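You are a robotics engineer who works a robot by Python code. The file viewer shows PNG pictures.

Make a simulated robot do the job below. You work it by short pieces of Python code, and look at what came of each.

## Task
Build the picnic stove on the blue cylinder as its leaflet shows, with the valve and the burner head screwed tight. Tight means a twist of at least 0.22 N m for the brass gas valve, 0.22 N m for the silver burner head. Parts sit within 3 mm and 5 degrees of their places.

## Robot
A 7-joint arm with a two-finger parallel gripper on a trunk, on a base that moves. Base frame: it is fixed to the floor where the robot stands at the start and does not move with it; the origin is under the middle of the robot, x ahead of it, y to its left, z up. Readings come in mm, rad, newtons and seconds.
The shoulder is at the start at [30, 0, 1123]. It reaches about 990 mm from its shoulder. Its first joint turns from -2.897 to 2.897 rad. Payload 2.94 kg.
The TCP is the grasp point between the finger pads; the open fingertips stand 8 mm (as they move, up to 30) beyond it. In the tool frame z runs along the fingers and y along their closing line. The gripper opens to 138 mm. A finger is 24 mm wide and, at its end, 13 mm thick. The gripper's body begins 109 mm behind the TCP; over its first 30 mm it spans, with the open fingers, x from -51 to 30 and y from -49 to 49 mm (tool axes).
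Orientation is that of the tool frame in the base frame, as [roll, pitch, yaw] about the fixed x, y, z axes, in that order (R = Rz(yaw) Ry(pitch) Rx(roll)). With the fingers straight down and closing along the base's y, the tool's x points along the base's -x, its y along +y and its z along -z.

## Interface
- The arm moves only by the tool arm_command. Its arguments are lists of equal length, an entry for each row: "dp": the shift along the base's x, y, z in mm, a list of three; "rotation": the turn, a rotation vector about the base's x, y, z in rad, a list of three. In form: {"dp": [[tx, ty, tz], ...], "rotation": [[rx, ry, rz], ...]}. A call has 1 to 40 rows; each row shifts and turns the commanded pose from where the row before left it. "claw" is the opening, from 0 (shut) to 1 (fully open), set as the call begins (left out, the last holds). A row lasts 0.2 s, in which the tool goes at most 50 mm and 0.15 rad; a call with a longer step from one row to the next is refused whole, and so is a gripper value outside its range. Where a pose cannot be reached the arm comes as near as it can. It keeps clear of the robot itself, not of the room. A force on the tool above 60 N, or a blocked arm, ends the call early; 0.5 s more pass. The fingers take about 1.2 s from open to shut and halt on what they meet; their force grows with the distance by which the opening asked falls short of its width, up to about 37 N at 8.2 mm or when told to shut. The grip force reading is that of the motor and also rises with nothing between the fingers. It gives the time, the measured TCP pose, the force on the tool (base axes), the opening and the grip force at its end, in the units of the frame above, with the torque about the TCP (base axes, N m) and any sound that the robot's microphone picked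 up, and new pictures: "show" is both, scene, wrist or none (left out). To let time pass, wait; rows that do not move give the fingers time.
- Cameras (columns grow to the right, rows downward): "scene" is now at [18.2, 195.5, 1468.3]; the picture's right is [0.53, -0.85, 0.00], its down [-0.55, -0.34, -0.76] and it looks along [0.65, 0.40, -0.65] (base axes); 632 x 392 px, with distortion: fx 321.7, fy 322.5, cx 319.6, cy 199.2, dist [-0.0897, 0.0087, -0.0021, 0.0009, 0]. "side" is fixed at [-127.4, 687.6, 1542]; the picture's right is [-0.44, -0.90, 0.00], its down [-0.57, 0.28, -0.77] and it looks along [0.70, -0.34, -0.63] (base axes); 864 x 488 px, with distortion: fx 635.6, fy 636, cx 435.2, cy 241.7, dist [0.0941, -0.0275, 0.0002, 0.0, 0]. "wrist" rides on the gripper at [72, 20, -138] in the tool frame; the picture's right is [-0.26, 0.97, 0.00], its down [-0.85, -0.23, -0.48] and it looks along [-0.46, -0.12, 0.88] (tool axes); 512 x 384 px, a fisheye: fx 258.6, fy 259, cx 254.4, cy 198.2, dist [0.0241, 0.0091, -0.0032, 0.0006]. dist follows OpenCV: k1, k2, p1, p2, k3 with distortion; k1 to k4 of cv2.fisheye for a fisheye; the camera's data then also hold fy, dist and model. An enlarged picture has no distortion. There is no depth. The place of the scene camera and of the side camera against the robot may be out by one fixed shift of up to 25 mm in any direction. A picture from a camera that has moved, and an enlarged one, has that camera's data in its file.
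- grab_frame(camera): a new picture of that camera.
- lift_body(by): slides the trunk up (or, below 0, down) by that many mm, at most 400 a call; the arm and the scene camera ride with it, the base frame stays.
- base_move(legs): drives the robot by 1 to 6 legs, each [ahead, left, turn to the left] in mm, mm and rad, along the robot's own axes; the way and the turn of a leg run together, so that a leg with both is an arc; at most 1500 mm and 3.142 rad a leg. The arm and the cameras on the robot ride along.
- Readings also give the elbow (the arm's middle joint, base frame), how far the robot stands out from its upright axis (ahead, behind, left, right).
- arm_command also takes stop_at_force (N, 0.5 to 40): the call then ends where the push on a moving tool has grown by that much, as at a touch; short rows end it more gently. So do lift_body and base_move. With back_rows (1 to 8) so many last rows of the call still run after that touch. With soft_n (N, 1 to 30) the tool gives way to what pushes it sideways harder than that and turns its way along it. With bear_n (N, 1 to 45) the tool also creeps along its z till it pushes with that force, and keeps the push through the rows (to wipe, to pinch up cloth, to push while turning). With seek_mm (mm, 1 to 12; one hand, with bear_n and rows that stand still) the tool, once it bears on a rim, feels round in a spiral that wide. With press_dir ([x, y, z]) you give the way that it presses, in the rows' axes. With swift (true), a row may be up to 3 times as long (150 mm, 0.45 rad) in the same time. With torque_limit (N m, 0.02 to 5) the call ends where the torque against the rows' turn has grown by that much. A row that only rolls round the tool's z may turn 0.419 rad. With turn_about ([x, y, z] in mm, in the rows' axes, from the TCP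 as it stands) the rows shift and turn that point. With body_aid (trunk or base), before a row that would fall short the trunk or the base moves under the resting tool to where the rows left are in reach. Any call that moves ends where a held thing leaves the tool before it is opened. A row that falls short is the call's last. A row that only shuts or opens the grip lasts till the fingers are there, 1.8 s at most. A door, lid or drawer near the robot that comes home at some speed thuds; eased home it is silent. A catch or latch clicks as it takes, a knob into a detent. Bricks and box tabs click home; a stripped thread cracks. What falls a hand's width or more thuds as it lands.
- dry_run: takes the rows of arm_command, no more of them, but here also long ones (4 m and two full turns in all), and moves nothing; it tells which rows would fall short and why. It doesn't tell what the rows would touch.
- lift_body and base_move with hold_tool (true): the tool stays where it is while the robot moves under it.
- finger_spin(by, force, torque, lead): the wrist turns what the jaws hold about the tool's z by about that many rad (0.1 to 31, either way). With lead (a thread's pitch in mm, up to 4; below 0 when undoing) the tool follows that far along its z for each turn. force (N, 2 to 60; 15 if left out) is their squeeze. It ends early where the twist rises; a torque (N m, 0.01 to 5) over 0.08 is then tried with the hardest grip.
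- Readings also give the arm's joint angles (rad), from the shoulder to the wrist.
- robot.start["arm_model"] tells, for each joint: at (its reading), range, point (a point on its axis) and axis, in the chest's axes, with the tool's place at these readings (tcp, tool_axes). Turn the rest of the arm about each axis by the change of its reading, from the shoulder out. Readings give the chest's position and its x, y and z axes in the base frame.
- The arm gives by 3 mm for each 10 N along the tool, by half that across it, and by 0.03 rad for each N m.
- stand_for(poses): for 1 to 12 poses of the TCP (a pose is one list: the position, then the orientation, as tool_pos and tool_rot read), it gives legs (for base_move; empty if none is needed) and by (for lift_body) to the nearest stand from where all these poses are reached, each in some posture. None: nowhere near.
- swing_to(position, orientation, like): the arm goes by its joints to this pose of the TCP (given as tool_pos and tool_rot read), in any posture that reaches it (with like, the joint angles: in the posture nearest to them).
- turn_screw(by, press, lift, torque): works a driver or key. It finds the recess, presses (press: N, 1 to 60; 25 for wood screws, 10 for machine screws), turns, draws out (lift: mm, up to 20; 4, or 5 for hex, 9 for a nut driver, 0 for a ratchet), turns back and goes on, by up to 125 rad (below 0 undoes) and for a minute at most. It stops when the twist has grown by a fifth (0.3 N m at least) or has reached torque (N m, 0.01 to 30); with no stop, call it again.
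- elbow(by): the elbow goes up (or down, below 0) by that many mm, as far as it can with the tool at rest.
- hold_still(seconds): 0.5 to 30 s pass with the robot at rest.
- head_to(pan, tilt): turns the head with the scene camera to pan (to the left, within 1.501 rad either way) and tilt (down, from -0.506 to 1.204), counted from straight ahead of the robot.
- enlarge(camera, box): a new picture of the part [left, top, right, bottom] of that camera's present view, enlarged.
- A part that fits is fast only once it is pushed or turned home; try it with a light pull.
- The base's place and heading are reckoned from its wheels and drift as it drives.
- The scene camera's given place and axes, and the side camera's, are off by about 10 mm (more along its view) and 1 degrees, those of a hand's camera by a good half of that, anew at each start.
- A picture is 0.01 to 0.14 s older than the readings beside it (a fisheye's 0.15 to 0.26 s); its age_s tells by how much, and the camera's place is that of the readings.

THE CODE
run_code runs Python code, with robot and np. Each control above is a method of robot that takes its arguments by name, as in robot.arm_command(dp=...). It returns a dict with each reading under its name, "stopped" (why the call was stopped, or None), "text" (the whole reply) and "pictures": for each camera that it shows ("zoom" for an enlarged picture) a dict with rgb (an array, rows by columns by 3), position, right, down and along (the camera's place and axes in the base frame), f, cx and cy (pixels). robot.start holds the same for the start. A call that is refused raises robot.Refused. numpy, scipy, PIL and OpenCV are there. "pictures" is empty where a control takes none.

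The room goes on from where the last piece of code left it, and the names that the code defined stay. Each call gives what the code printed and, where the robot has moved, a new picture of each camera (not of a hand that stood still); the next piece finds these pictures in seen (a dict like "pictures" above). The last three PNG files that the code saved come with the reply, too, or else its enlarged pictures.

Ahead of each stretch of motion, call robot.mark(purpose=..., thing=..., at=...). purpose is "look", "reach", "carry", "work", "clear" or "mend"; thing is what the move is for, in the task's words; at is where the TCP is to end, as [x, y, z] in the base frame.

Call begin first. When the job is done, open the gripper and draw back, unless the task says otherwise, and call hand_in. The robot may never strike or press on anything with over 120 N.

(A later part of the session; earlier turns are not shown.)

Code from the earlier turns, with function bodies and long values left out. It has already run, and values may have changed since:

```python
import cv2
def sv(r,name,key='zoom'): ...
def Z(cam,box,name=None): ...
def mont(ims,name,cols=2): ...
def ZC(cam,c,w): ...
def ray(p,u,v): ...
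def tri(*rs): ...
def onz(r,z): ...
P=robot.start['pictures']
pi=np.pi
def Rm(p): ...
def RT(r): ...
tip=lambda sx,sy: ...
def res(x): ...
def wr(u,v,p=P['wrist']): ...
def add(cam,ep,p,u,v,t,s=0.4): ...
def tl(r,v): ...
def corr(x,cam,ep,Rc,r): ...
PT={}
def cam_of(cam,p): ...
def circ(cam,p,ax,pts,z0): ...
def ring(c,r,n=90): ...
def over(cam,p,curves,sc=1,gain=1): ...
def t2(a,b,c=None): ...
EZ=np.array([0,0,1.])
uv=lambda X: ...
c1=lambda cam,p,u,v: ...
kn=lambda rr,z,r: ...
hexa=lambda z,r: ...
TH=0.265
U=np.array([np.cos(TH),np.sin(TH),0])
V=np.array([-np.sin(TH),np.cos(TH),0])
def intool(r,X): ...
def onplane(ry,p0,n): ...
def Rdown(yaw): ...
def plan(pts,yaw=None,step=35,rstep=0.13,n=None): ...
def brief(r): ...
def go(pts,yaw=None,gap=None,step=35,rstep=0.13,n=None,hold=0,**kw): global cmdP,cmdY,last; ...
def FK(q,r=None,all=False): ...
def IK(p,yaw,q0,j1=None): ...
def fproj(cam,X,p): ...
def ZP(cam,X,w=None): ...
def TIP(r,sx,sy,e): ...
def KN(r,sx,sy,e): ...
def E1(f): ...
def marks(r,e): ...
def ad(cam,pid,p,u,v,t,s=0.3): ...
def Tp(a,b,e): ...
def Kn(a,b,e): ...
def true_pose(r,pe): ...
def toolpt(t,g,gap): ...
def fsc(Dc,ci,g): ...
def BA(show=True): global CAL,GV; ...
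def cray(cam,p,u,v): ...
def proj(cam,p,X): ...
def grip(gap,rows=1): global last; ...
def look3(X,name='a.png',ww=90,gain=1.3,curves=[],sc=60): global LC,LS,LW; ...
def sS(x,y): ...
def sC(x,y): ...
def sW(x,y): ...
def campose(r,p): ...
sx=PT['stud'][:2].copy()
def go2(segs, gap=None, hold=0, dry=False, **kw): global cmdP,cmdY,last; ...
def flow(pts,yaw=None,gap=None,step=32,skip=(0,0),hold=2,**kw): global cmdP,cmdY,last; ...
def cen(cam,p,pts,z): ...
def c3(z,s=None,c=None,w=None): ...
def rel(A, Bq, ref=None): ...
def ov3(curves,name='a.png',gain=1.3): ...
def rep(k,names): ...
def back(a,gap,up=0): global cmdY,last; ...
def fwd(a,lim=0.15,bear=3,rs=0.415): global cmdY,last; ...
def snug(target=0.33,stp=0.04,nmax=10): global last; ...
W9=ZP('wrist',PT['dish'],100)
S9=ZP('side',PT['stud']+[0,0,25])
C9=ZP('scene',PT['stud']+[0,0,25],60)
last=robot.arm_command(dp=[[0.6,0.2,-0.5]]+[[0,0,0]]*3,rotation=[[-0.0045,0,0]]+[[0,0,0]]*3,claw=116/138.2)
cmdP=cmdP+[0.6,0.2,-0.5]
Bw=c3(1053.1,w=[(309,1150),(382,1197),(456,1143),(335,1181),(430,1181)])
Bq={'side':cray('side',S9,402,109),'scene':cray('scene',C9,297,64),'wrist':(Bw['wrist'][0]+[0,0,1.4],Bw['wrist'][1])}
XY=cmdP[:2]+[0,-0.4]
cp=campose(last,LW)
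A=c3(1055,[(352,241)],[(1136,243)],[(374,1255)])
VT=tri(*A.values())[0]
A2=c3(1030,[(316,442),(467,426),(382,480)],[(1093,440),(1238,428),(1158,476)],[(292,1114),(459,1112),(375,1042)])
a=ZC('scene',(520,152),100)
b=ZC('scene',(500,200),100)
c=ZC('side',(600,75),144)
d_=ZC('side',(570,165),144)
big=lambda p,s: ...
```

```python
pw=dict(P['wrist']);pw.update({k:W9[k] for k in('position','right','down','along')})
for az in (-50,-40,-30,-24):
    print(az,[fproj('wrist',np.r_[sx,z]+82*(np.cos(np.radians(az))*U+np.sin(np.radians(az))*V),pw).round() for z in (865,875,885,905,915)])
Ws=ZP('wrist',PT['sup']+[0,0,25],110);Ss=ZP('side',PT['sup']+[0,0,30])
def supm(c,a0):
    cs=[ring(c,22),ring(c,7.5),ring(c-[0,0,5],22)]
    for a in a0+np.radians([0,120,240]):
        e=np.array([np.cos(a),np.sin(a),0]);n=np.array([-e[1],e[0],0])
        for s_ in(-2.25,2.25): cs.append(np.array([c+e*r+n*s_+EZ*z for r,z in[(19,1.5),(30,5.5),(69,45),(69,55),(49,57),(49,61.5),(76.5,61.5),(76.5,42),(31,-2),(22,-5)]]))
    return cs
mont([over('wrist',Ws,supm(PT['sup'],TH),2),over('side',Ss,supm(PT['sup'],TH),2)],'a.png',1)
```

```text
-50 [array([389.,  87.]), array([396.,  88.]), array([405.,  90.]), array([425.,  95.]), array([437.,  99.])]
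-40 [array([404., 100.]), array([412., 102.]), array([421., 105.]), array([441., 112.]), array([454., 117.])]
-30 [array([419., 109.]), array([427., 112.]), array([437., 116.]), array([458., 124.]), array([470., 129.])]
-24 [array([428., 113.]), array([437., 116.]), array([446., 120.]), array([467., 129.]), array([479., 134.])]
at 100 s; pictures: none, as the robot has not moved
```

View /workdir/runs/start0/a.png

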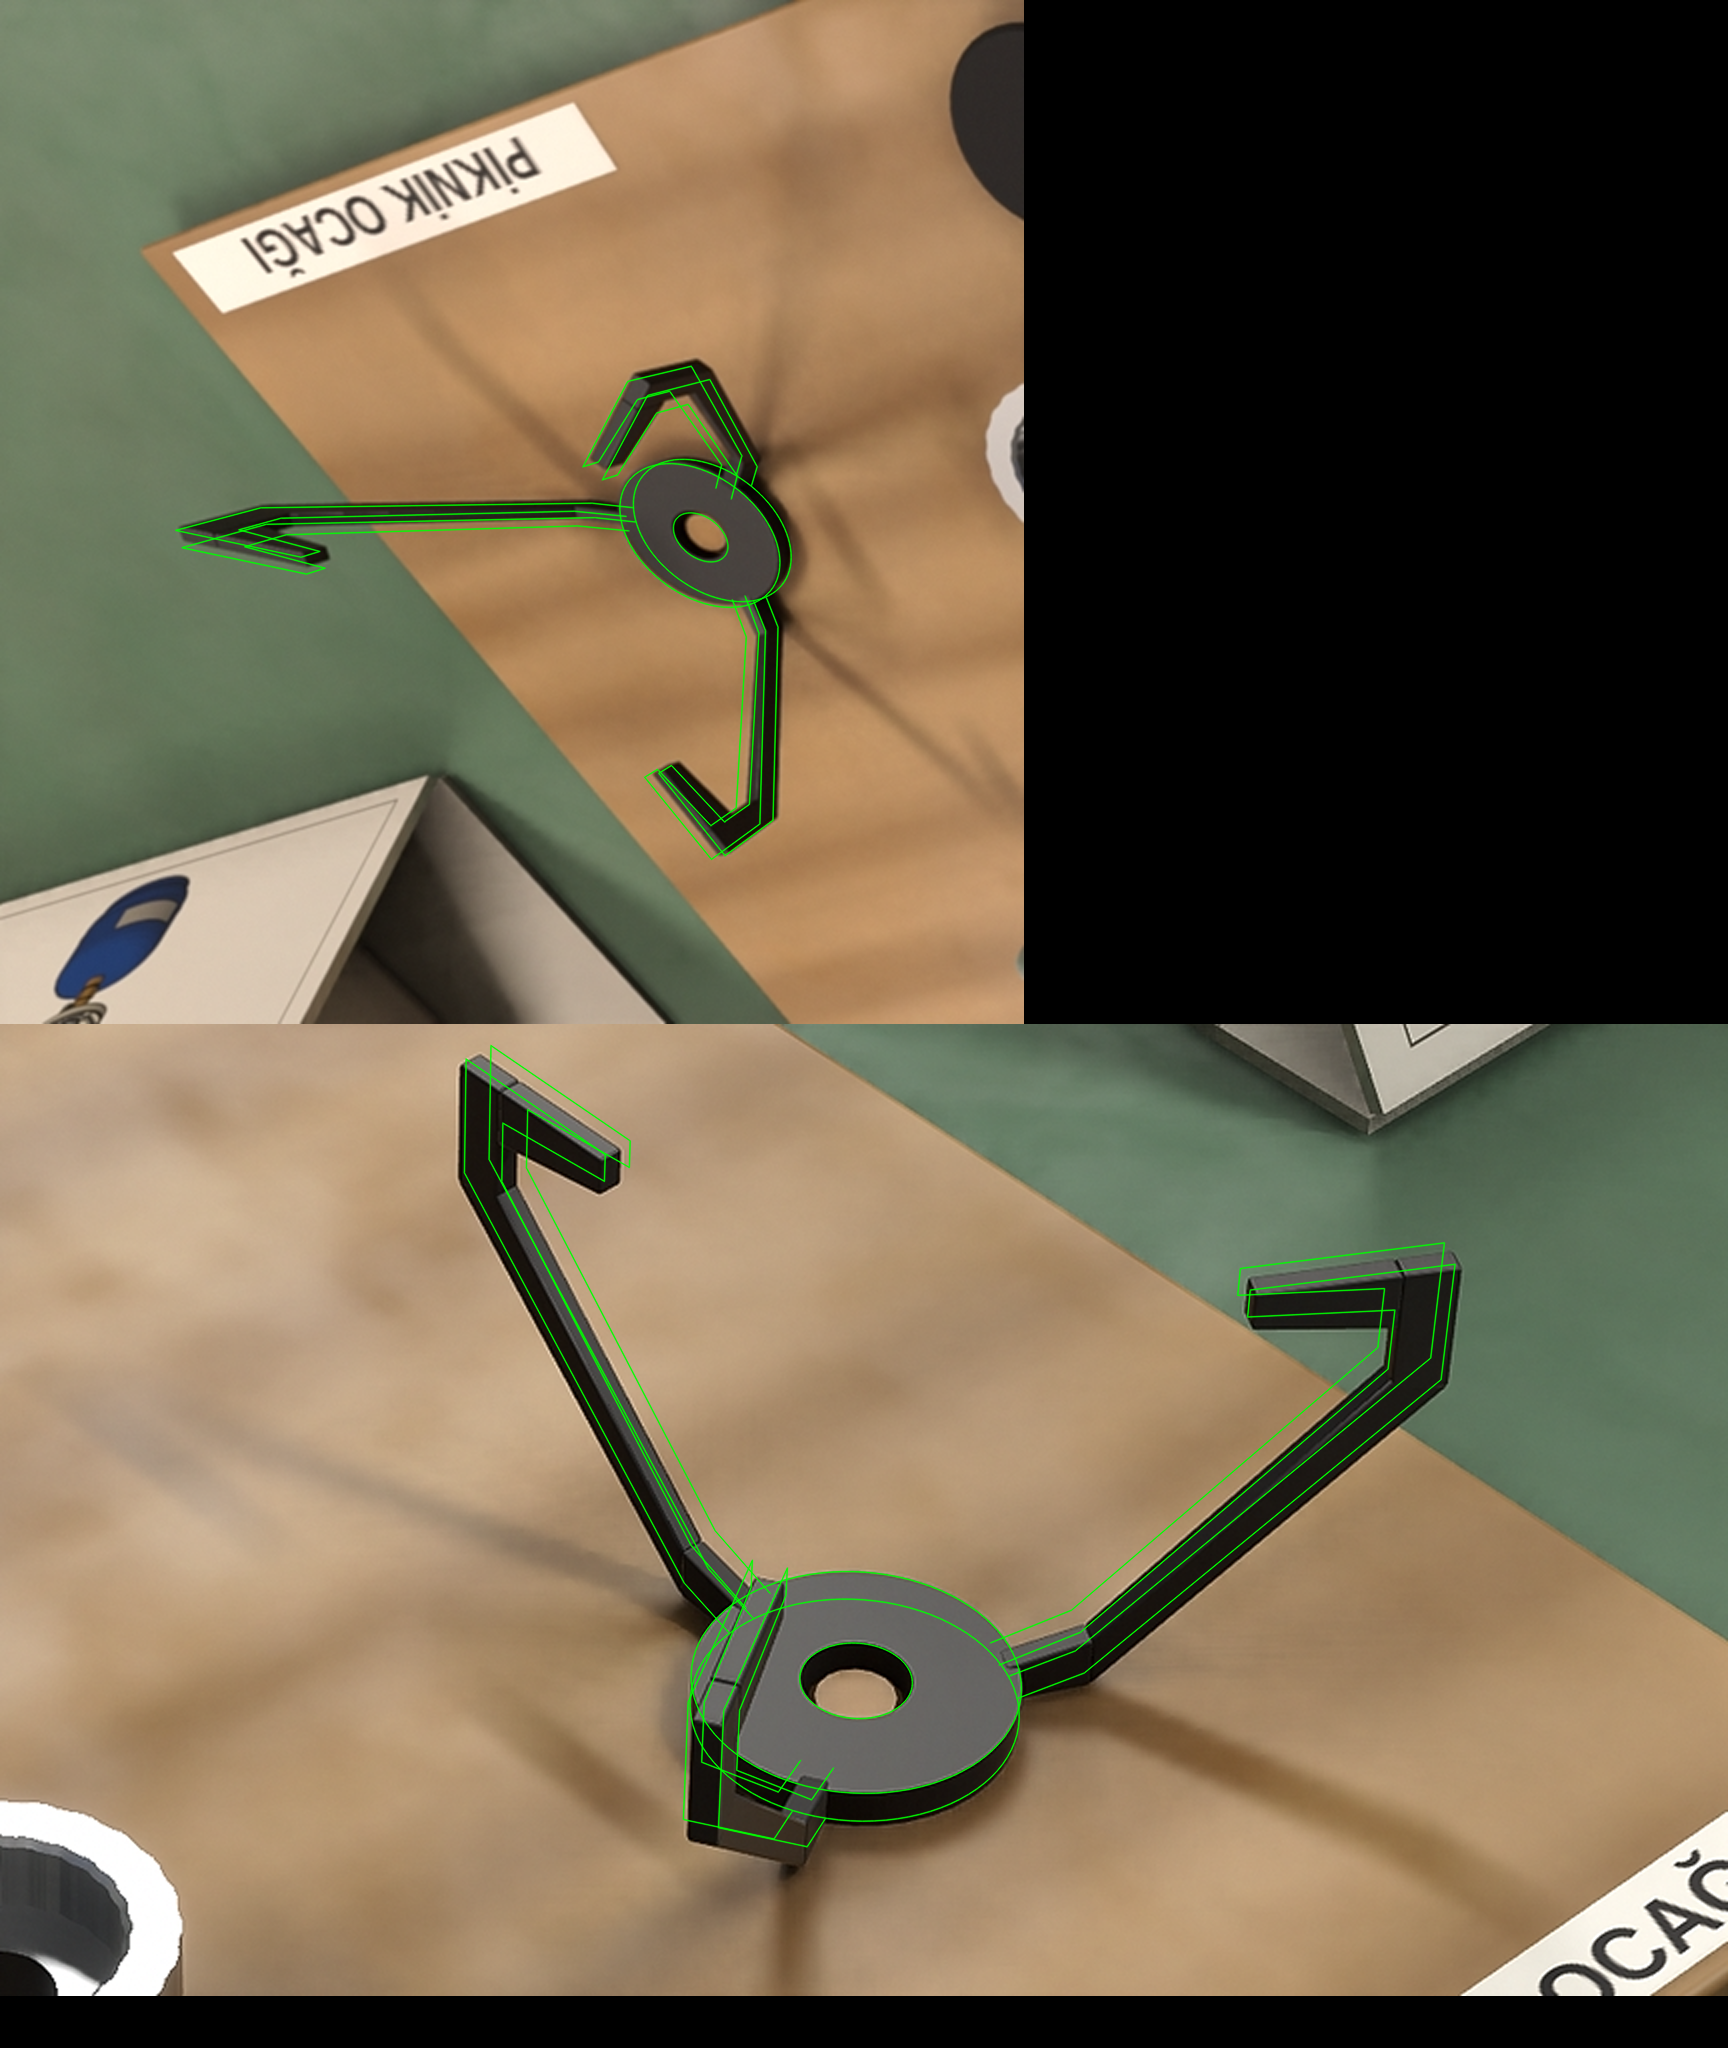

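```python
robot.mark(purpose='clear',thing='white dish',at=[*sx,1095])
grip(138.2)
cmdP=np.r_[XY,1047.5]; DISHXY=XY.copy()
go([np.r_[XY,1097]],step=25)
ys=TH-2*pi/3; ex=np.array([np.cos(ys),np.sin(ys)])
px=PT['sup'][:2]+4.5*ex-[1.0,0]
robot.mark(purpose='reach',thing='black pan support',at=[*px,860])
flow([np.r_[XY+(px-XY)*0.45,1100],np.r_[px,1010],np.r_[px,935]],ys,gap=52,skip=(1,1),hold=3,step=36)
Ws=ZP('wrist',PT['sup']+[0,0,25],170);cp=campose(last,Ws);print(cp['tool_pos'],RT(cp)[:,2])
look3(PT['sup'],gain=1.3,ww=70,curves=[ring(PT['sup'],7.5),ring(PT['sup'],22)])
```

```text
{'stopped': None, 'clock': 100.5, 'tool_pos': [500.4, 588.9, 1049.0], 'tool_rot': [3.138, 0.004, -2.88], 'force': [0.2, -0.1, 0.4], 'moment': [0.0, 0.01, -0.01], 'finger_gap': 137.7, 'grip_force': 0.0, 'joint angles': [-0.349, 0.709, -0.009, 1.114, 0.007, 1.314, 0.347], 'elbow': [215.8, 389.2, 1377.5], 'chest position': [-25.2, 231.1, 1123.4]}
  >> ['mean force: [0.35, 0.24, 0.23]', "joints allow a turn about the tool's z of: [2.967, -3.665]"]
{'stopped': None, 'clock': 101.5, 'tool_pos': [500.0, 590.0, 1098.0], 'tool_rot': [3.138, 0.004, -2.882], 'force': [-0.4, 0.2, 0.5], 'moment': [-0.01, 0.0, 0.03], 'finger_gap': 137.7, 'grip_force': 0.1, 'joint angles': [-0.349, 0.691, -0.007, 1.004, 0.007, 1.442, 0.349], 'elbow': [212.7, 388.3, 1375.6], 'chest position': [-25.3, 231.1, 1123.4]}
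  >> ["joints allow a turn about the tool's z of: [2.967, -3.665]"]
{'stopped': None, 'clock': 104.7, 'tool_pos': [528.7, 280.9, 935.6], 'tool_rot': [-3.14, 0.007, -1.835], 'force': [0.6, -0.5, 0.0], 'moment': [0.0, 0.01, 0.0], 'finger_gap': 51.5, 'grip_force': 0.0, 'joint angles': [0.271, 0.606, 0.11, 1.648, -0.073, 0.888, -1.175], 'elbow': [233.2, 243.4, 1400.6], 'chest position': [-25.2, 231.1, 1123.4]}
  >> ['mean force: [0.07, 0.37, 0.19]', "joints allow a turn about the tool's z of: [4.887, -2.443]"]
[528.9279 280.4441 934.4128] [ 0.0046  0.0067 -1.    ]
at 105 s; pictures: scene, wrist, side, a.png
```

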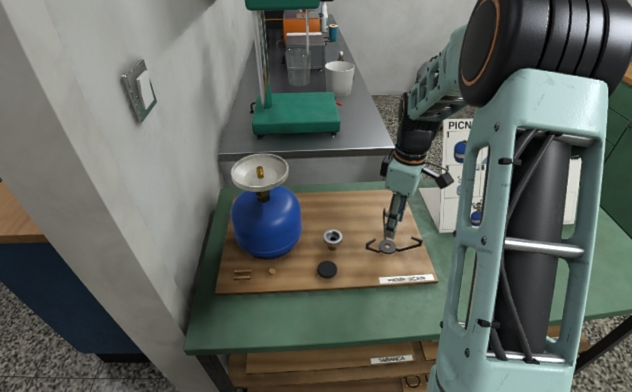

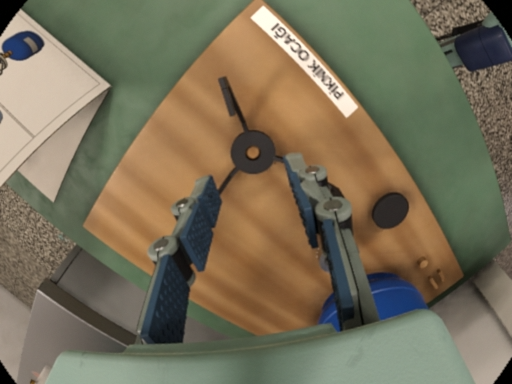

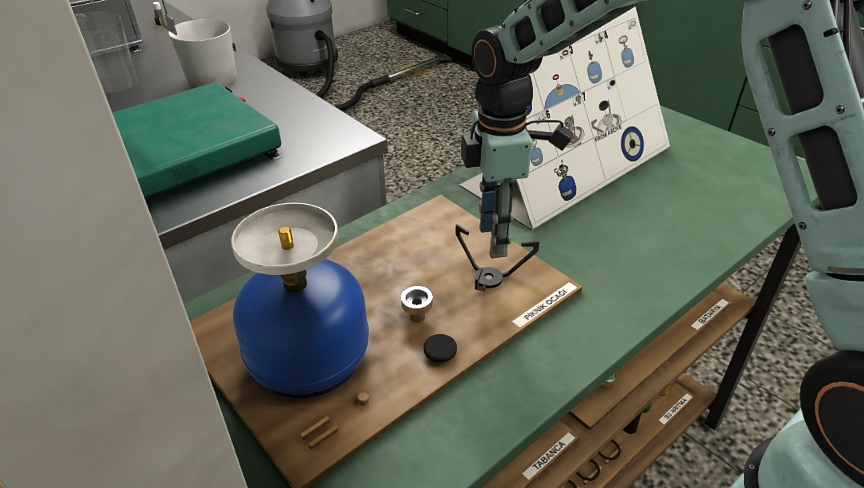

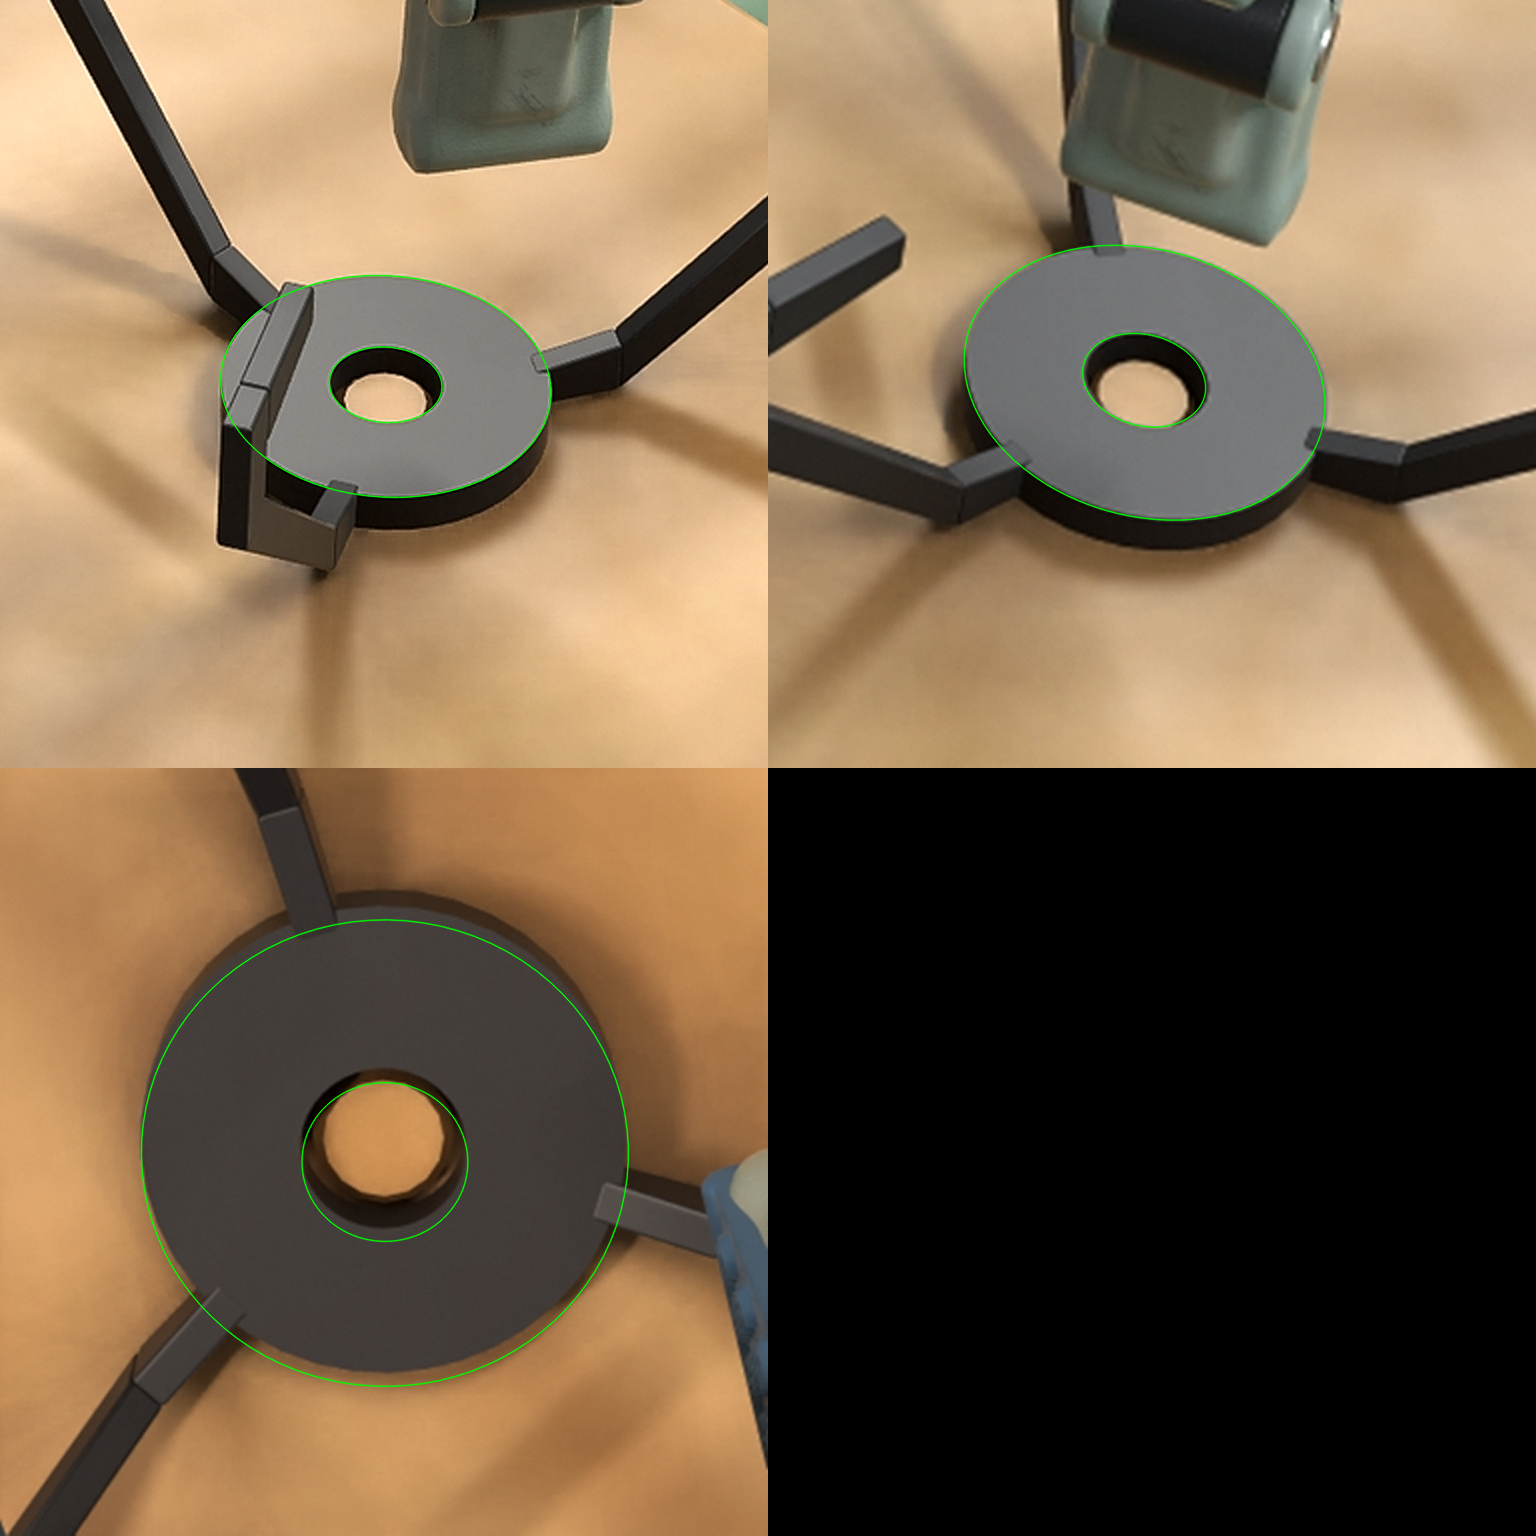

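```python
A=c3(836.4,[(386,385)],[(1146,380)],[(300,1147),(467,1147),(384,1067),(384,1228)])
h=onz(A['wrist'],836.4);off=h[:2]+4.5*ex-cp['tool_pos'][:2];print(off)
XY=cmdP[:2]+0.6*off
dp,ro=plan([np.r_[XY,905],np.r_[XY,868]],step=18)
ro=[[-0.0055/len(ro),0.003/len(ro),0]]*len(ro)
last=robot.arm_command(dp=dp,rotation=ro);brief(last);cmdP=np.r_[XY,868]
go([np.r_[XY,856]],step=1.5,stop_at_force=3)
look3(PT['sup'],gain=1.3,ww=110);cp=campose(last,LW);print(cp['tool_pos'],RT(cp)[:,2])
```

```text
side [530.42 285.24 836.4 ] 0
   scene [530.6  284.94 836.4 ] 0
   wrist [530.05 284.06 836.4 ] 7.55
(array([530.6, 284.7, 836. ]), [0.4, 0.3, 0.7])
[-0.0323 -0.7349]
{'stopped': None, 'clock': 106.2, 'tool_pos': [528.8, 279.2, 868.0], 'tool_rot': [-3.138, -0.001, -1.836], 'force': [0.1, -0.2, 0.3], 'moment': [0.0, -0.02, 0.0], 'finger_gap': 51.5, 'grip_force': 0.1, 'joint angles': [0.257, 0.719, 0.096, 1.672, -0.096, 0.752, -1.154], 'elbow': [266.5, 245.3, 1374.0], 'chest position': [-25.3, 231.1, 1123.4]}
  >> ["joints allow a turn about the tool's z of: [4.887, -2.443]"]
{'stopped': "stopped in row 9: the force on the tool changed by as much as was asked; the commanded pose now lies on the row's line, as far along as the tool got", 'clock': 108.5, 'tool_pos': [529.0, 281.0, 861.3], 'tool_rot': [-3.138, -0.001, -1.836], 'force': [0.7, 1.1, 0.5], 'moment': [-0.01, 0.01, 0.0], 'finger_gap': 51.5, 'grip_force': 0.0, 'joint angles': [0.257, 0.733, 0.094, 1.67, -0.096, 0.742, -1.154], 'elbow': [267.5, 248.1, 1366.0], 'chest position': [-25.2, 231.1, 1123.4]}
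  >> ["joints allow a turn about the tool's z of: [4.887, -2.443]", "stopped in row 9: the force on the tool changed by as much as was asked; the commanded pose now lies on the row's line, as far along as the tool got"]
[528.5306 280.5993 861.8419] [ 0.0021 -0.0021 -1.    ]
at 108 s; pictures: scene, wrist, side, a.png
```

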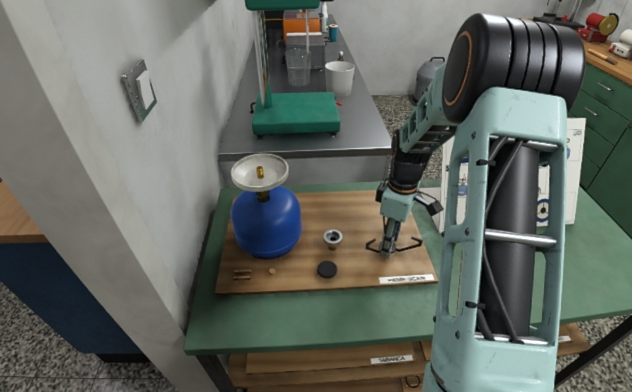

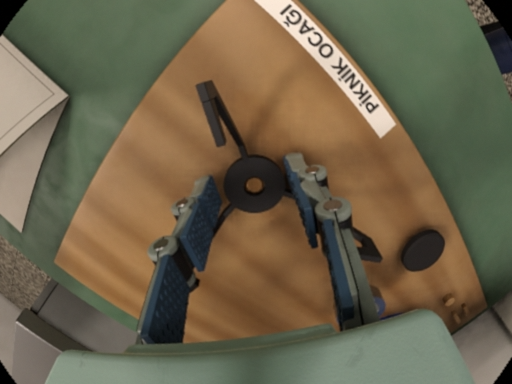

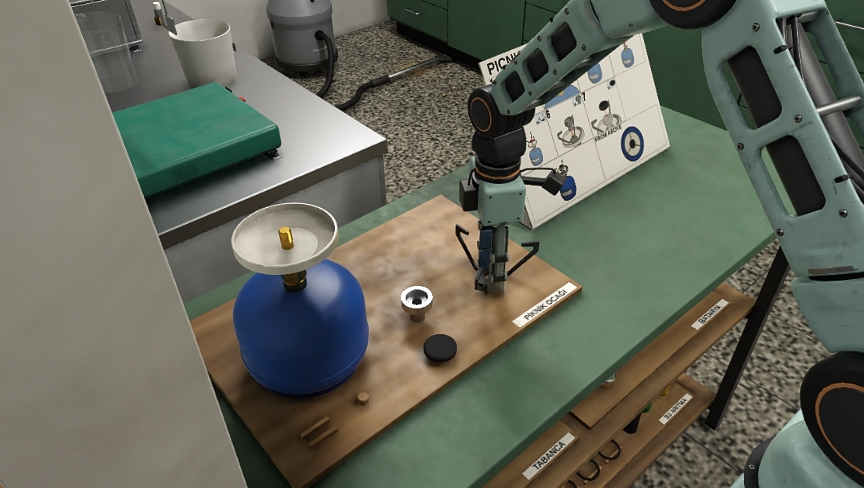

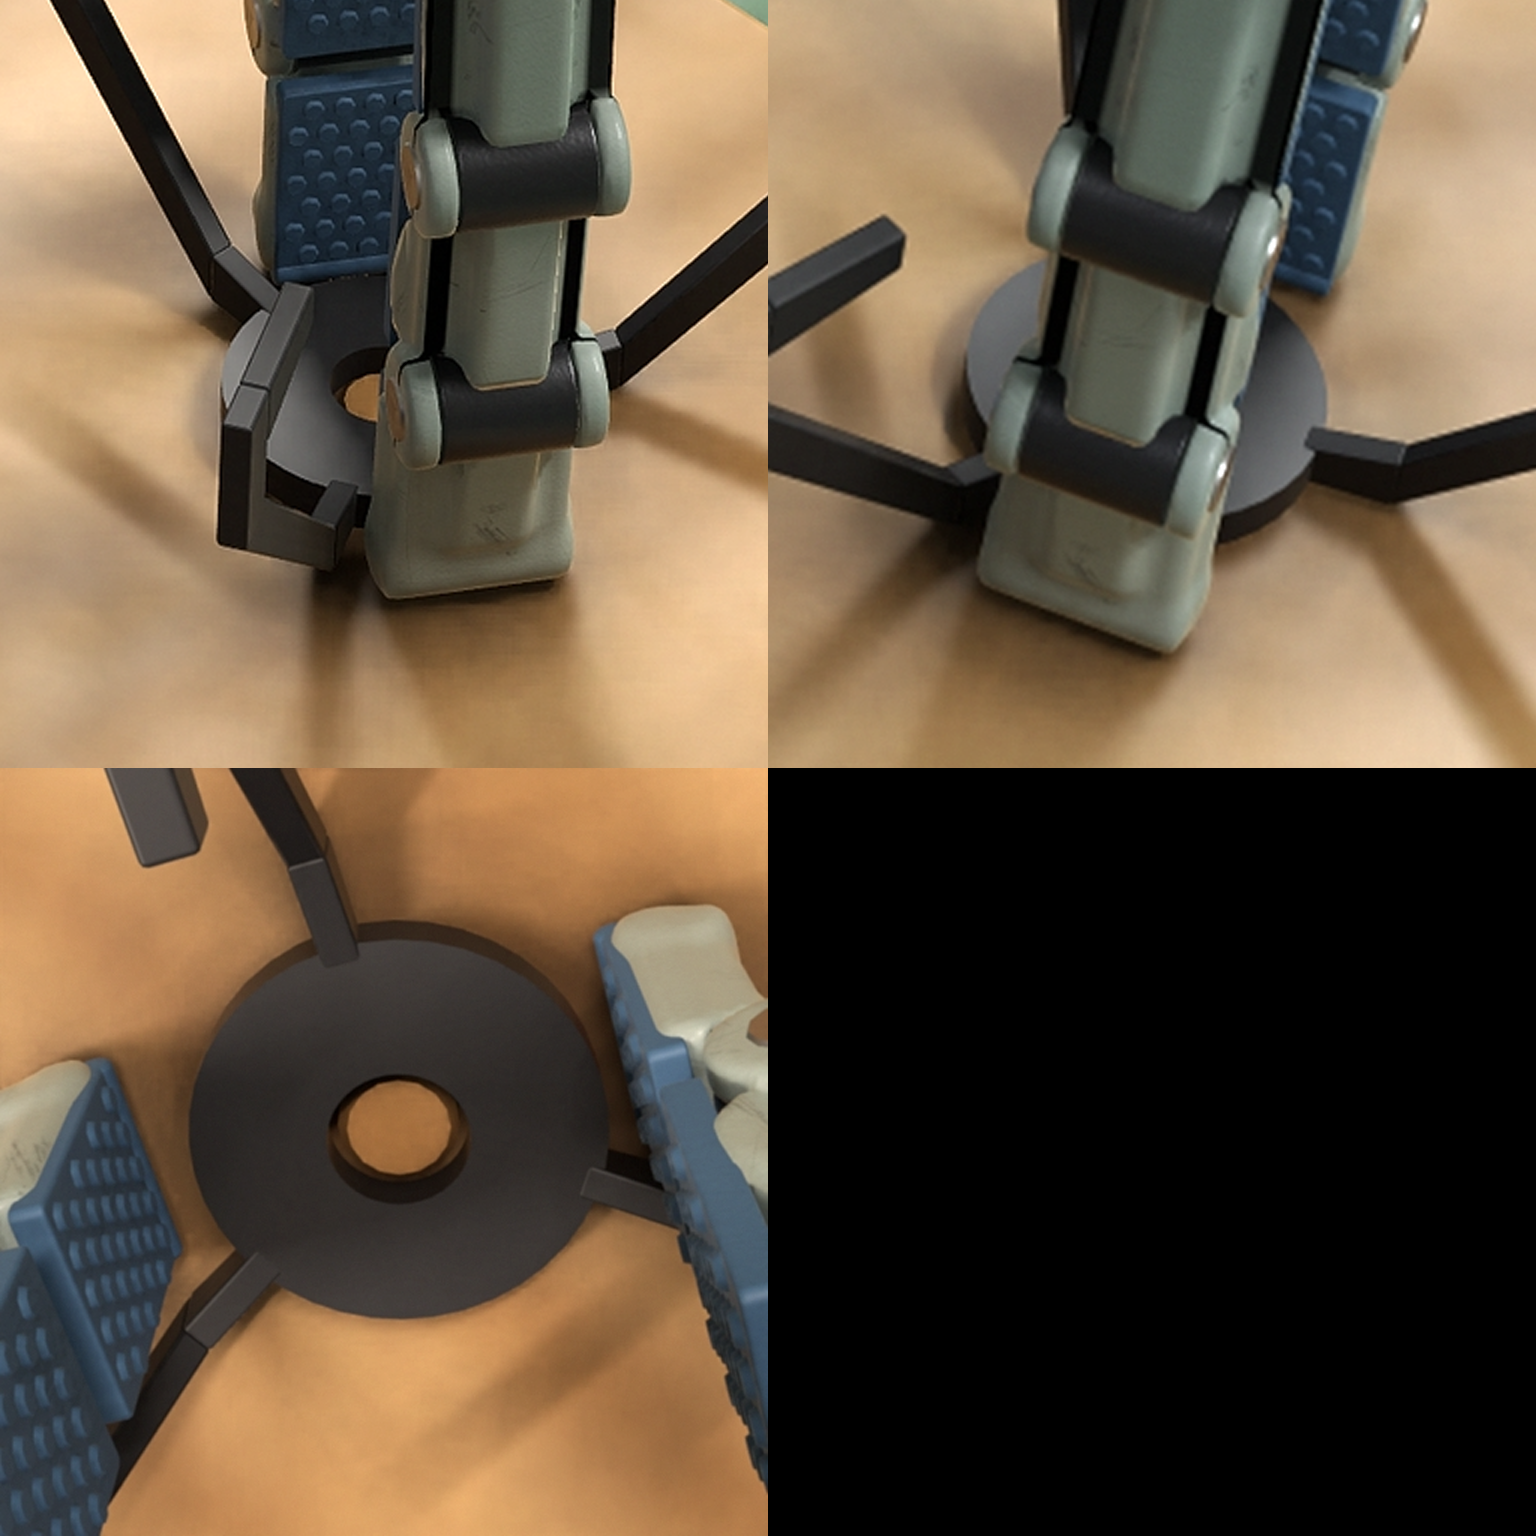

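```python
last=robot.arm_command(dp=[[0,0,0.7]]+[[0,0,0]]*4,rotation=[[0,0,0]]*5,claw=0);brief(last);cmdP=np.r_[XY,861.5]
SG=ZP('wrist',PT['sup'],110)
if 40<last['finger_gap']<46:
    robot.mark(purpose='carry',thing='black pan support onto the valve stem',at=[*sx,1061])
    t=DISHXY+[0.2,0]-4.5*U[:2]
    flow([np.r_[XY,900],np.r_[XY+(t-XY)*0.25,1122],np.r_[t,1118],np.r_[t,1092]],TH-pi,skip=(2,2),hold=3,step=28)
    look3(VT+[0,0,8],gain=1.2,ww=100);cp=campose(last,LW);print(cp['tool_pos'],RT(cp)[:,2])
```

```text
{'stopped': None, 'clock': 110.0, 'tool_pos': [528.8, 280.7, 861.6], 'tool_rot': [-3.141, -0.003, -1.834], 'force': [-0.4, 0.3, 0.6], 'moment': [0.03, -0.02, -0.01], 'finger_gap': 43.9, 'grip_force': 36.8, 'joint angles': [0.257, 0.733, 0.094, 1.667, -0.098, 0.745, -1.154], 'elbow': [267.5, 248.1, 1366.0], 'chest position': [-25.2, 231.1, 1123.4]}
  >> ['mean force: [0.32, -0.08, -0.18]', "joints allow a turn about the tool's z of: [4.887, -2.443]"]
{'stopped': None, 'clock': 114.7, 'tool_pos': [495.5, 587.0, 1091.8], 'tool_rot': [3.136, -0.004, -2.879], 'force': [-0.5, 0.4, -0.7], 'moment': [0.01, 0.01, -0.01], 'finger_gap': 43.9, 'grip_force': 36.5, 'joint angles': [-0.34, 0.682, 0.01, 1.033, 0.0, 1.426, 0.351], 'elbow': [210.2, 382.6, 1379.3], 'chest position': [-25.1, 231.2, 1123.4]}
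  >> ['mean force: [0.09, -0.04, -1.89]', "joints allow a turn about the tool's z of: [2.967, -3.665]"]
[ 497.7575  589.0802 1092.1405] [-0.0049  0.005  -1.    ]
at 115 s; pictures: scene, wrist, side, a.png
```

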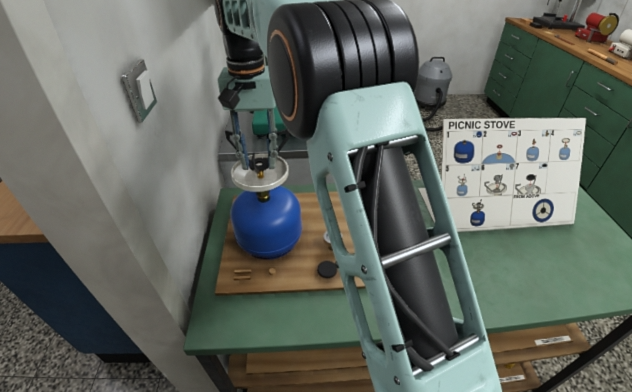

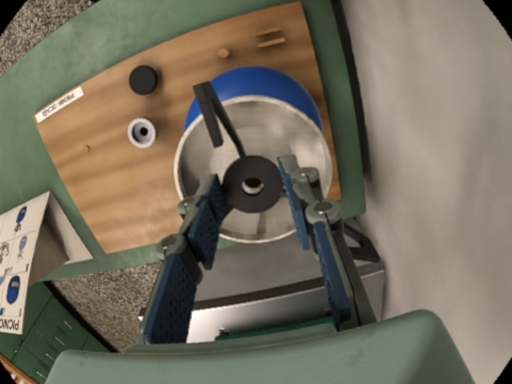

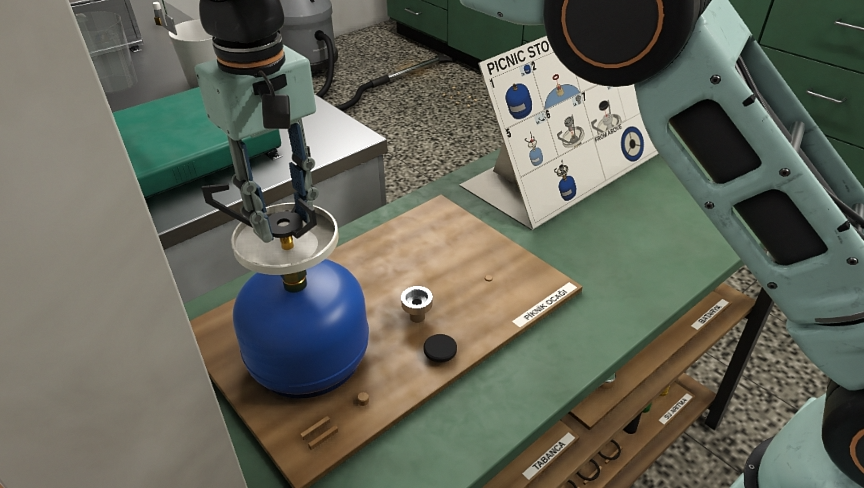

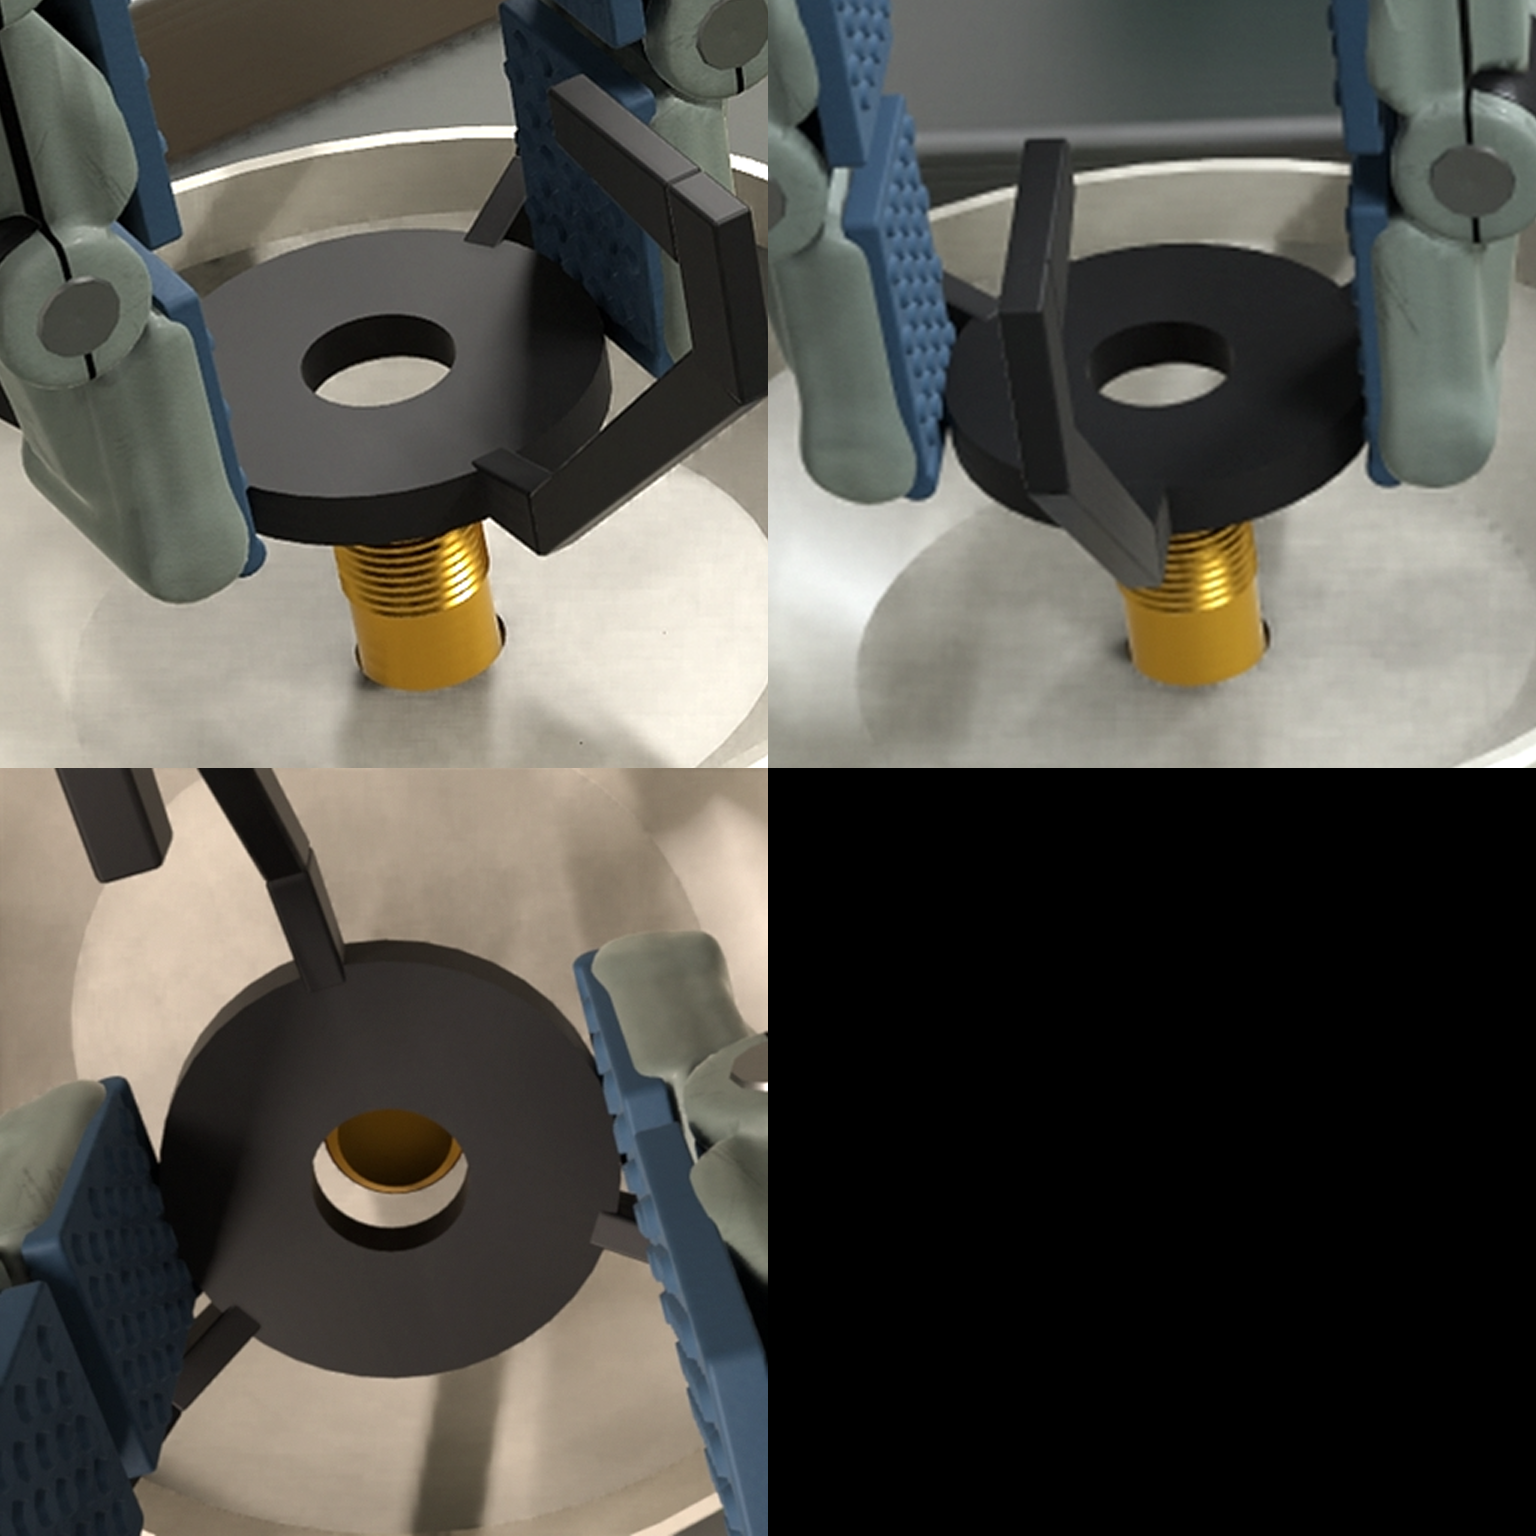

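```python
A=c3(1067,[(302,367),(457,352),(387,313),(370,407)],[(1089,367),(1234,358),(1168,321),(1152,407)],[(312,1180),(469,1180),(391,1108),(391,1251)])
Bw=c3(1054,w=[(326,1140),(393,1192),(462,1148),(348,1177),(440,1178)])
Bd=c3(1030.5,[(355,652),(506,636),(420,690)],[(1127,650),(1271,637),(1192,686)])
sh=np.array([-0.31,0.09,24.83])
Bq={'side':(Bd['side'][0]+sh,Bd['side'][1]),'scene':(Bd['scene'][0]+sh,Bd['scene'][1]),'wrist':(Bw['wrist'][0]+[0,0,1.4],Bw['wrist'][1])}
print(tri(*Bq.values()));d=rel(A,Bq)
X,e=tri(cray('side',LS,*sS(732,215)),cray('scene',LC,*sC(1019,311)));w=X-tri(*A.values())[0];print(uv(w),e)
```

```text
side [ 500.06  589.2  1067.  ] 7.58
   scene [ 500.26  589.07 1067.  ] 7.5
   wrist [ 501.07  590.04 1067.  ] 7.49
(array([ 501.3,  589.5, 1066.2]), [0.5, 0.0, 0.5])
   wrist [ 501.57  590.5  1054.  ] 7.11
   side [ 500.83  589.63 1030.5 ] 7.56
   scene [ 500.99  589.76 1030.5 ] 7.57
(array([ 500.7,  589.7, 1030.6]), [0.1, 0.1])
(array([ 501.7,  590.1, 1054.6]), [0.6, 0.2, 0.5])
rel [-0.35 -0.57 11.6 ] [0.0, 0.2, 0.2]
[-78.8  -1.1  60.8] [0.0, 0.0]
at 115 s; pictures: none, as the robot has not moved
```

```python
XY=cmdP[:2]+[0.3,0.6]
dp,ro=plan([np.r_[XY,1089],np.r_[XY,1056]],step=3)
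ro[0]=ro[1]=[-0.001,-0.002,0]
last=robot.arm_command(dp=dp,rotation=ro,stop_at_force=4);brief(last)
look3(VT+[0,0,-15],gain=1.2,ww=110);cp=campose(last,LW);print(cp['tool_pos'],RT(cp)[:,2])
```

```text
{'stopped': "stopped in row 14: the force on the tool changed by as much as was asked; the commanded pose now lies on the row's line, as far along as the tool got", 'clock': 118.0, 'tool_pos': [496.0, 589.1, 1062.1], 'tool_rot': [-3.139, -0.001, -2.878], 'force': [0.0, 0.1, -0.4], 'moment': [0.03, -0.02, 0.01], 'finger_gap': 43.9, 'grip_force': 36.3, 'joint angles': [-0.346, 0.696, 0.009, 1.098, -0.007, 1.351, 0.356], 'elbow': [211.6, 386.1, 1379.3], 'chest position': [-25.2, 231.1, 1123.4]}
  >> ["joints allow a turn about the tool's z of: [2.967, -3.665]", "stopped in row 14: the force on the tool changed by as much as was asked; the commanded pose now lies on the row's line, as far along as the tool got"]
[ 496.9332  589.314  1061.3925] [-0.0014 -0.0026 -1.    ]
at 118 s; pictures: scene, wrist, side, a.png
```

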